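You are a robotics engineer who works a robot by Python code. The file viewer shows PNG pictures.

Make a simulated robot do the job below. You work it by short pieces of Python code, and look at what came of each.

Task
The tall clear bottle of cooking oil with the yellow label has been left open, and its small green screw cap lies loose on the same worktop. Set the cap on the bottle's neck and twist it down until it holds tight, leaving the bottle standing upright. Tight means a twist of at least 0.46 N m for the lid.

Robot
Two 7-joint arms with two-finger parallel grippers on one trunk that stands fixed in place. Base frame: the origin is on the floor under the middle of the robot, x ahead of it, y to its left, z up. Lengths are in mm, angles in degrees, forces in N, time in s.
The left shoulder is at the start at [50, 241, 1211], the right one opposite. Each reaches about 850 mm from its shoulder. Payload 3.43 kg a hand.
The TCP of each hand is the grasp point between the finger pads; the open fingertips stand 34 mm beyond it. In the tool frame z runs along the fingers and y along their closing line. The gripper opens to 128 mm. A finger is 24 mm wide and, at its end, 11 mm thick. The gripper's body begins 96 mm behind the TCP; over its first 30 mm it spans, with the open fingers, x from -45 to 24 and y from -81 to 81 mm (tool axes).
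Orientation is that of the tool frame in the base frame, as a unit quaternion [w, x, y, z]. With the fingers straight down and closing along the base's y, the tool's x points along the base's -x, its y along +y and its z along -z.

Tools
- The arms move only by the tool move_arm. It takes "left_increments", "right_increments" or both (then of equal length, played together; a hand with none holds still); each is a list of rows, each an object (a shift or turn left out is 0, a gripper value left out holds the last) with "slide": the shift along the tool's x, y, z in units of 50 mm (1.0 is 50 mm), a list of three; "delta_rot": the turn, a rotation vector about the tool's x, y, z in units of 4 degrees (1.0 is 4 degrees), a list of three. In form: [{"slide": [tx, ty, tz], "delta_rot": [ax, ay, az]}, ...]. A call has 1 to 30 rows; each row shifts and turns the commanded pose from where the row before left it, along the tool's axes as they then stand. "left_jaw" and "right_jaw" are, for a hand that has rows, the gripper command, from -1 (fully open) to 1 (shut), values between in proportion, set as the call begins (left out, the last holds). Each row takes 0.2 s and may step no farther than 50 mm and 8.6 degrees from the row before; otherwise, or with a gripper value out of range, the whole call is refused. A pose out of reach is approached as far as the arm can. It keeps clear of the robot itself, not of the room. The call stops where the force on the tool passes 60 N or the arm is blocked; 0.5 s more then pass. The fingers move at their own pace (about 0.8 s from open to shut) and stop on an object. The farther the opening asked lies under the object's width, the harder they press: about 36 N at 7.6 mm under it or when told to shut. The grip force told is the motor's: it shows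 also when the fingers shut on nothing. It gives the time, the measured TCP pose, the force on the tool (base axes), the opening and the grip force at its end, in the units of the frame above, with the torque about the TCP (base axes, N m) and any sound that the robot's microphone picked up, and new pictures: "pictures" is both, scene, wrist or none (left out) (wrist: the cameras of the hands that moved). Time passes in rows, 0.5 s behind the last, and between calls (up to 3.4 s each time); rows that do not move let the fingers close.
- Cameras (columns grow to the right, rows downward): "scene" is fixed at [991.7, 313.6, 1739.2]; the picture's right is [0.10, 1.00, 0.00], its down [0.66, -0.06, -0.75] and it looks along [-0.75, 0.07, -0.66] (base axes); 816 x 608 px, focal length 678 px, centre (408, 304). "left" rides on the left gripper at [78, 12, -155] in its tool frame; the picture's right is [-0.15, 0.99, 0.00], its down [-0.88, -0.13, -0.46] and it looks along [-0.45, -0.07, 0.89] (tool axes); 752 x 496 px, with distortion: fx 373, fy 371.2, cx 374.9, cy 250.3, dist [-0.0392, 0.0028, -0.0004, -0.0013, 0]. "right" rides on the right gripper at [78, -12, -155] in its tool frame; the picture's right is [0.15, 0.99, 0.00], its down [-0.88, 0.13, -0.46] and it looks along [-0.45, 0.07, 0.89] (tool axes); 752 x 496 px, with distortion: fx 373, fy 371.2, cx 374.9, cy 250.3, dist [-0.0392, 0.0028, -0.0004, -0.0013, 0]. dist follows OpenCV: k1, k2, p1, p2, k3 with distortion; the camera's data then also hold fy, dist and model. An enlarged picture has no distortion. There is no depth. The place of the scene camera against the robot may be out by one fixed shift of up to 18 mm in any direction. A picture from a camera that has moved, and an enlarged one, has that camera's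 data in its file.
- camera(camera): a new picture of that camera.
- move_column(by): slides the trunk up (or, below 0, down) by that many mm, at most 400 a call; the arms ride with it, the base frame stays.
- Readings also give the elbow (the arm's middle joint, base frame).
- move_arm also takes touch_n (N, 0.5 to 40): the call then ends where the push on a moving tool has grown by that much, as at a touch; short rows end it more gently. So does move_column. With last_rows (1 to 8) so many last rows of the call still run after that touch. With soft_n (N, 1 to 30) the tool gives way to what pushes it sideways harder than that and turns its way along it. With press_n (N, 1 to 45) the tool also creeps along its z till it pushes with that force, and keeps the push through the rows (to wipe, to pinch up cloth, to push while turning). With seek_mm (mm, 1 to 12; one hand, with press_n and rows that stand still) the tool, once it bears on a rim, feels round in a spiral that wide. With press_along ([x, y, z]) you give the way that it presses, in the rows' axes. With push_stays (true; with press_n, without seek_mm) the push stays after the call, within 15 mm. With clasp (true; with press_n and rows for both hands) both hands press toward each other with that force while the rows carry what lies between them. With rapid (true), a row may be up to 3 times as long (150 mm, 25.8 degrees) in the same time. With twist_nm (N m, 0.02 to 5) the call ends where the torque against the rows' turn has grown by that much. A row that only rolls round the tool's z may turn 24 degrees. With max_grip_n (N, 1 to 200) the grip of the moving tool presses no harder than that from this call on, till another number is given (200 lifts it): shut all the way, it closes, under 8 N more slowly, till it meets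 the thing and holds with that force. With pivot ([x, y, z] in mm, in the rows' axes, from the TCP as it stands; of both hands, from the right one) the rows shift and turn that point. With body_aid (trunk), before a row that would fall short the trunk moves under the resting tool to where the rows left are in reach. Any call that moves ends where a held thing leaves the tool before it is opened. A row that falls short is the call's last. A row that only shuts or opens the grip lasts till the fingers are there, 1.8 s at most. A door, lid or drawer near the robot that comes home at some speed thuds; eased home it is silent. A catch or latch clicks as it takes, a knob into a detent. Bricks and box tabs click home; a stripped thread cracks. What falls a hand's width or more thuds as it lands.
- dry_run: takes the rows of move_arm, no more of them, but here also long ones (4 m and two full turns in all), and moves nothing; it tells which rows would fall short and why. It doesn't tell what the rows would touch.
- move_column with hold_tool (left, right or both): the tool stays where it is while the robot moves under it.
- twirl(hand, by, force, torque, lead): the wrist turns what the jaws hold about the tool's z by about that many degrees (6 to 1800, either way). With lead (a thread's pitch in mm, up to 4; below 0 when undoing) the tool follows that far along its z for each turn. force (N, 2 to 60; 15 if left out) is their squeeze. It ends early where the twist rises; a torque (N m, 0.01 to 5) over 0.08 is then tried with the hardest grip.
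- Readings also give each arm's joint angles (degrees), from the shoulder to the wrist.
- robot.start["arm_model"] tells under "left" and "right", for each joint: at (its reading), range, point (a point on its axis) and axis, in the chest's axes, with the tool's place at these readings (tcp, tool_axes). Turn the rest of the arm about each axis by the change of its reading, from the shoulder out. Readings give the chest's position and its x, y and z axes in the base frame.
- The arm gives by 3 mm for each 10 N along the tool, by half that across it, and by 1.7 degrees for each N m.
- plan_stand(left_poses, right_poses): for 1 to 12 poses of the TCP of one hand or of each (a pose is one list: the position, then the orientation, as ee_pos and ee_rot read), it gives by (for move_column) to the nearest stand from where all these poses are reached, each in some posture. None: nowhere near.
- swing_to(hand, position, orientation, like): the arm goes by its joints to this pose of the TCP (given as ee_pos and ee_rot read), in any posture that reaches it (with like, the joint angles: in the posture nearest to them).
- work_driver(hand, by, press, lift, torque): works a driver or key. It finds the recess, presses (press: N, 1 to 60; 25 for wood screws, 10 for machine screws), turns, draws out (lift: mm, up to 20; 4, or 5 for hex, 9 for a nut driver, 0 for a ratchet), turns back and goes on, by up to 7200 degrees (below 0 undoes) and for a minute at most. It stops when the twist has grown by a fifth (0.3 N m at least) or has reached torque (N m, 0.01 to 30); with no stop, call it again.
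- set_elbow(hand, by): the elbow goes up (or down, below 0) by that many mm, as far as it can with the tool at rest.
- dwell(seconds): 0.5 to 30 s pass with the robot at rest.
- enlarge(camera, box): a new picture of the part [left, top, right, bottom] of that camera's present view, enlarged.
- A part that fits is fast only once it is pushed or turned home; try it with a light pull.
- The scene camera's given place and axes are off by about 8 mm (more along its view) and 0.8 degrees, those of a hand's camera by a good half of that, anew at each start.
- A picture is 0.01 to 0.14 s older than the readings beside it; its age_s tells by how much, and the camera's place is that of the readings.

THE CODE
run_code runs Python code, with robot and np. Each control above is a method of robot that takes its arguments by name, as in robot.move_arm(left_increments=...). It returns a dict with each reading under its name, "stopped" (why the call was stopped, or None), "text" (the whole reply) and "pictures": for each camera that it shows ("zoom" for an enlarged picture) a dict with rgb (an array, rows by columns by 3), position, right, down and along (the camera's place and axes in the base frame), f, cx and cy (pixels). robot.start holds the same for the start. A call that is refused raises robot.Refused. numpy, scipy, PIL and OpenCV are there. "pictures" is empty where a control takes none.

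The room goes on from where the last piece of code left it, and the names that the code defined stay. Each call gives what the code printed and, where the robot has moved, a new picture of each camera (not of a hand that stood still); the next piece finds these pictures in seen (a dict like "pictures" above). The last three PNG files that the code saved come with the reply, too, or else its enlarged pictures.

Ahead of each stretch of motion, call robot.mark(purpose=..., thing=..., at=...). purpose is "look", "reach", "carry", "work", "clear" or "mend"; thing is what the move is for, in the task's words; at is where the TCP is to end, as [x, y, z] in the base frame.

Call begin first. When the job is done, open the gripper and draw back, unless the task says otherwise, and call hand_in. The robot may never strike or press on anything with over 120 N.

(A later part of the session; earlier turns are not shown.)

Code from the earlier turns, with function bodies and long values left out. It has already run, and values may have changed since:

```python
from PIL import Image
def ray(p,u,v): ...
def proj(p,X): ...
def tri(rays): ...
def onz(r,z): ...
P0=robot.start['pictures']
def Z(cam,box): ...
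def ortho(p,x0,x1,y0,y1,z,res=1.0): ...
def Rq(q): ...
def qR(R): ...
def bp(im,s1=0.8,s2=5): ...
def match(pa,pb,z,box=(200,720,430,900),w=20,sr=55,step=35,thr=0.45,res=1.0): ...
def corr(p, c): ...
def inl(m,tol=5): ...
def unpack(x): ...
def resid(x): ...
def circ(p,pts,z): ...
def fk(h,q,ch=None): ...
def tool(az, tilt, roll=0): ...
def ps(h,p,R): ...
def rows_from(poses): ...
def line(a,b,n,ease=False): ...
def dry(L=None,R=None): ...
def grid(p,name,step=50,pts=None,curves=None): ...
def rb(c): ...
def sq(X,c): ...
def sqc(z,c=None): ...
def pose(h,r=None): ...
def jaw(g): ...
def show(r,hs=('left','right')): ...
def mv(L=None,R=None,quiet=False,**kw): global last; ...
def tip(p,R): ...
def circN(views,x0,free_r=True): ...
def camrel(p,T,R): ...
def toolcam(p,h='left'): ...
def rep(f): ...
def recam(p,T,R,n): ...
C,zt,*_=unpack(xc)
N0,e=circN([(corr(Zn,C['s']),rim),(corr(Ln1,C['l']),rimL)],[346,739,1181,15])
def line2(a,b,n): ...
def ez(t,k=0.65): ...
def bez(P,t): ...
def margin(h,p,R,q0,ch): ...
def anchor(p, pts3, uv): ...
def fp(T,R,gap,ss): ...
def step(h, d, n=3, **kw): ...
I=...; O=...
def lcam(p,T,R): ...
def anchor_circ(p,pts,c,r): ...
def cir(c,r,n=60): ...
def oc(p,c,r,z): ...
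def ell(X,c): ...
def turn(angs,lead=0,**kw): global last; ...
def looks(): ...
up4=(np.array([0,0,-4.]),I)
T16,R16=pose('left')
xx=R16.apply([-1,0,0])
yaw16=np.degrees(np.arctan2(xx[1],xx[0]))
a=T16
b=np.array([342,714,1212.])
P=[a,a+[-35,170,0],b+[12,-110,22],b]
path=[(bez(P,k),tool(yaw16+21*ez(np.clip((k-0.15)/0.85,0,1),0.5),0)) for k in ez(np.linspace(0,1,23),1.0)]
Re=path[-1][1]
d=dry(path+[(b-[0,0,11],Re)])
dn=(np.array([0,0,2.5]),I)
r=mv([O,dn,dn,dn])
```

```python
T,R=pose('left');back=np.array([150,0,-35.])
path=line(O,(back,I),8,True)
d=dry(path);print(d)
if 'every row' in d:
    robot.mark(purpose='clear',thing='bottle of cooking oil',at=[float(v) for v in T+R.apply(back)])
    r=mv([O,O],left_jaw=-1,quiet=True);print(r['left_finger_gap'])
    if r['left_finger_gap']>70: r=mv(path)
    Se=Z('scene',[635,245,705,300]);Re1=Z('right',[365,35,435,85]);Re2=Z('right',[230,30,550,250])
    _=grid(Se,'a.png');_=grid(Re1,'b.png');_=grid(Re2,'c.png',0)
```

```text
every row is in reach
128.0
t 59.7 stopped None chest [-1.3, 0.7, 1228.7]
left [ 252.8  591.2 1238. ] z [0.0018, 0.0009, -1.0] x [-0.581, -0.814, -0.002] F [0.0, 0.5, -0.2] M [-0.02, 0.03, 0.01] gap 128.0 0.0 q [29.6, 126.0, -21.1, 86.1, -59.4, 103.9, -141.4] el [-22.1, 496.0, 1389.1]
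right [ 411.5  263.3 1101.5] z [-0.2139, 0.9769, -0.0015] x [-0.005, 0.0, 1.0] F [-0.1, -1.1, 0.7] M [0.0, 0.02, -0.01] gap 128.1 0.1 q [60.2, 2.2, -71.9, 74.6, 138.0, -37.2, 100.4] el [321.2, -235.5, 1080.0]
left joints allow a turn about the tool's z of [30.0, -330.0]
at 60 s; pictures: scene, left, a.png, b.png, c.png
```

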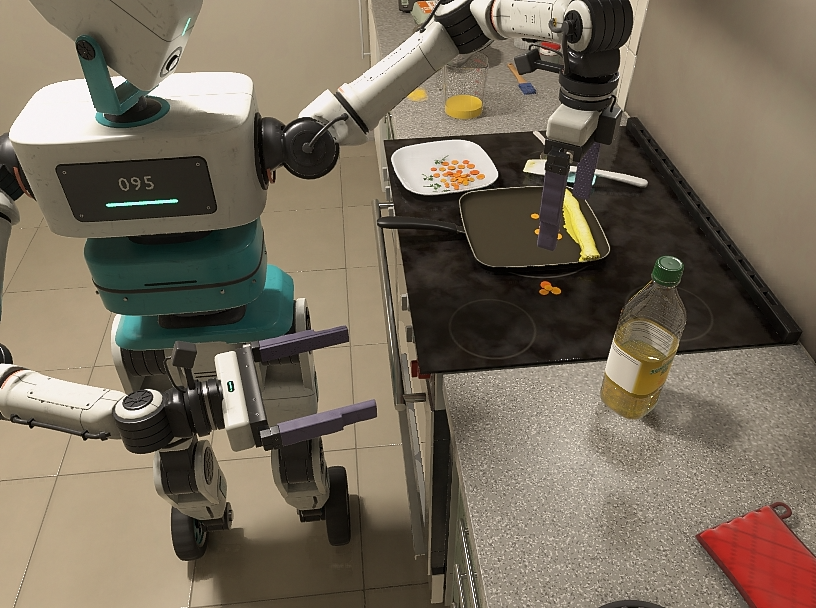

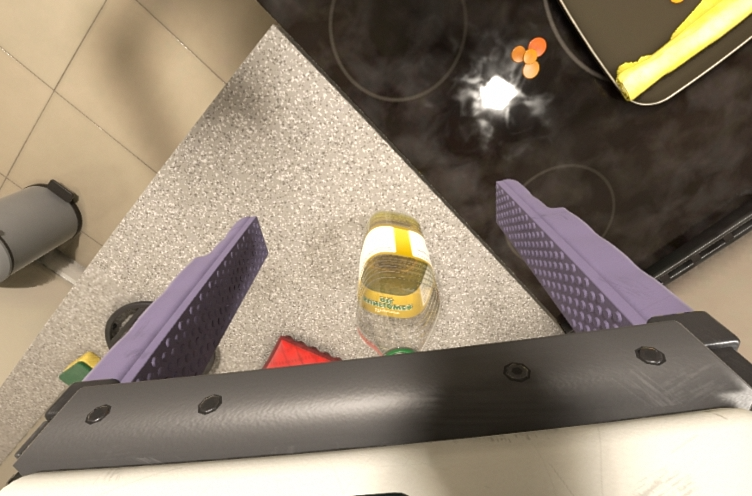

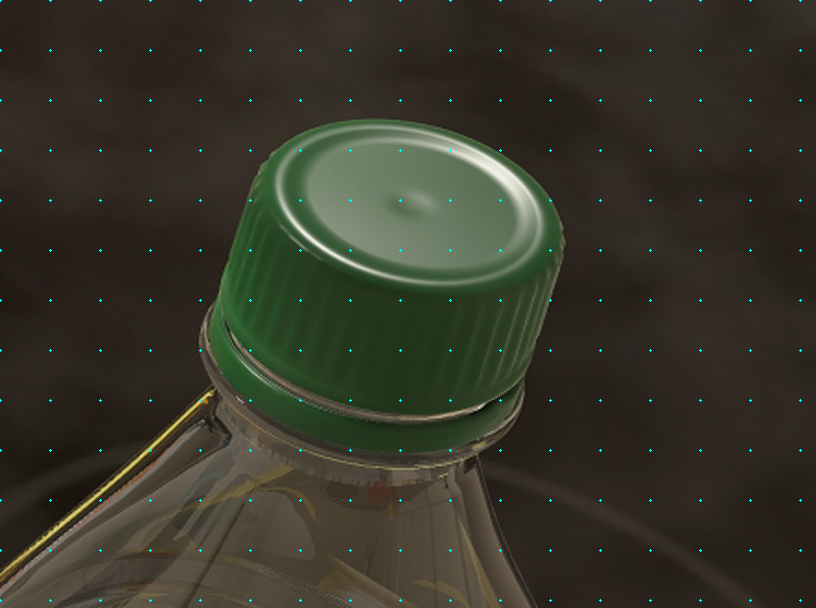

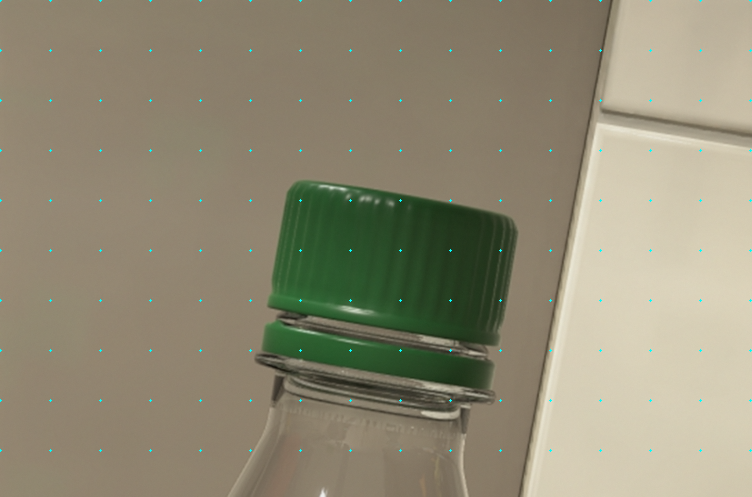

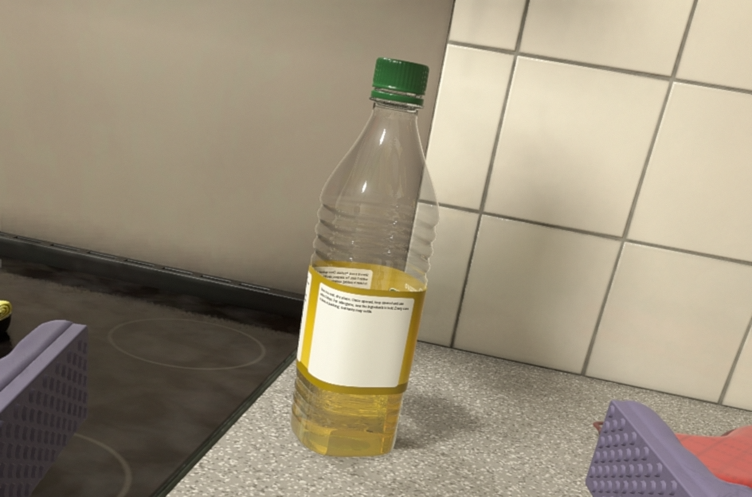

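```python
X,e=tri([ray(corr(Se,C['s']),413,203),ray(corr(Re1,C['r']),404,196)]);print(X,e,'moved',np.linalg.norm(X[:2]-N0[:2]),'cap top over rim',X[2]-N0[2])
now=robot.camera(camera='scene')['pictures']['scene']['rgb']
Image.fromarray(np.hstack([P0['scene']['rgb'][:,360:],now[:,360:]])).save('a.png')
```

```text
[ 341.16  713.99 1187.23] [np.float64(1.4415132939044222), np.float64(1.4415132939045805)] moved 25.081070999106796 cap top over rim 5.607475499818747
at 60 s; pictures: a.png
```

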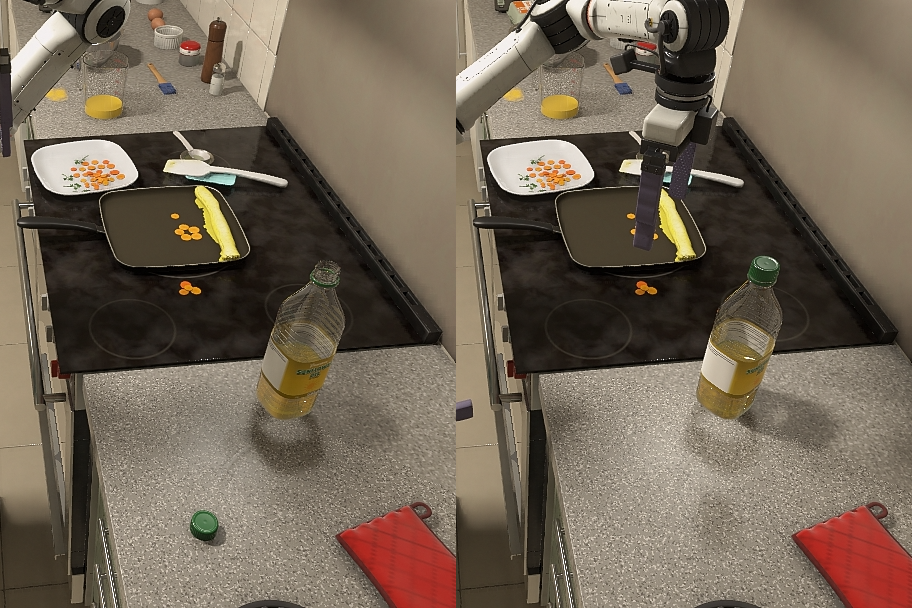

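Request:
hand_in()

```text
Handed in.
```

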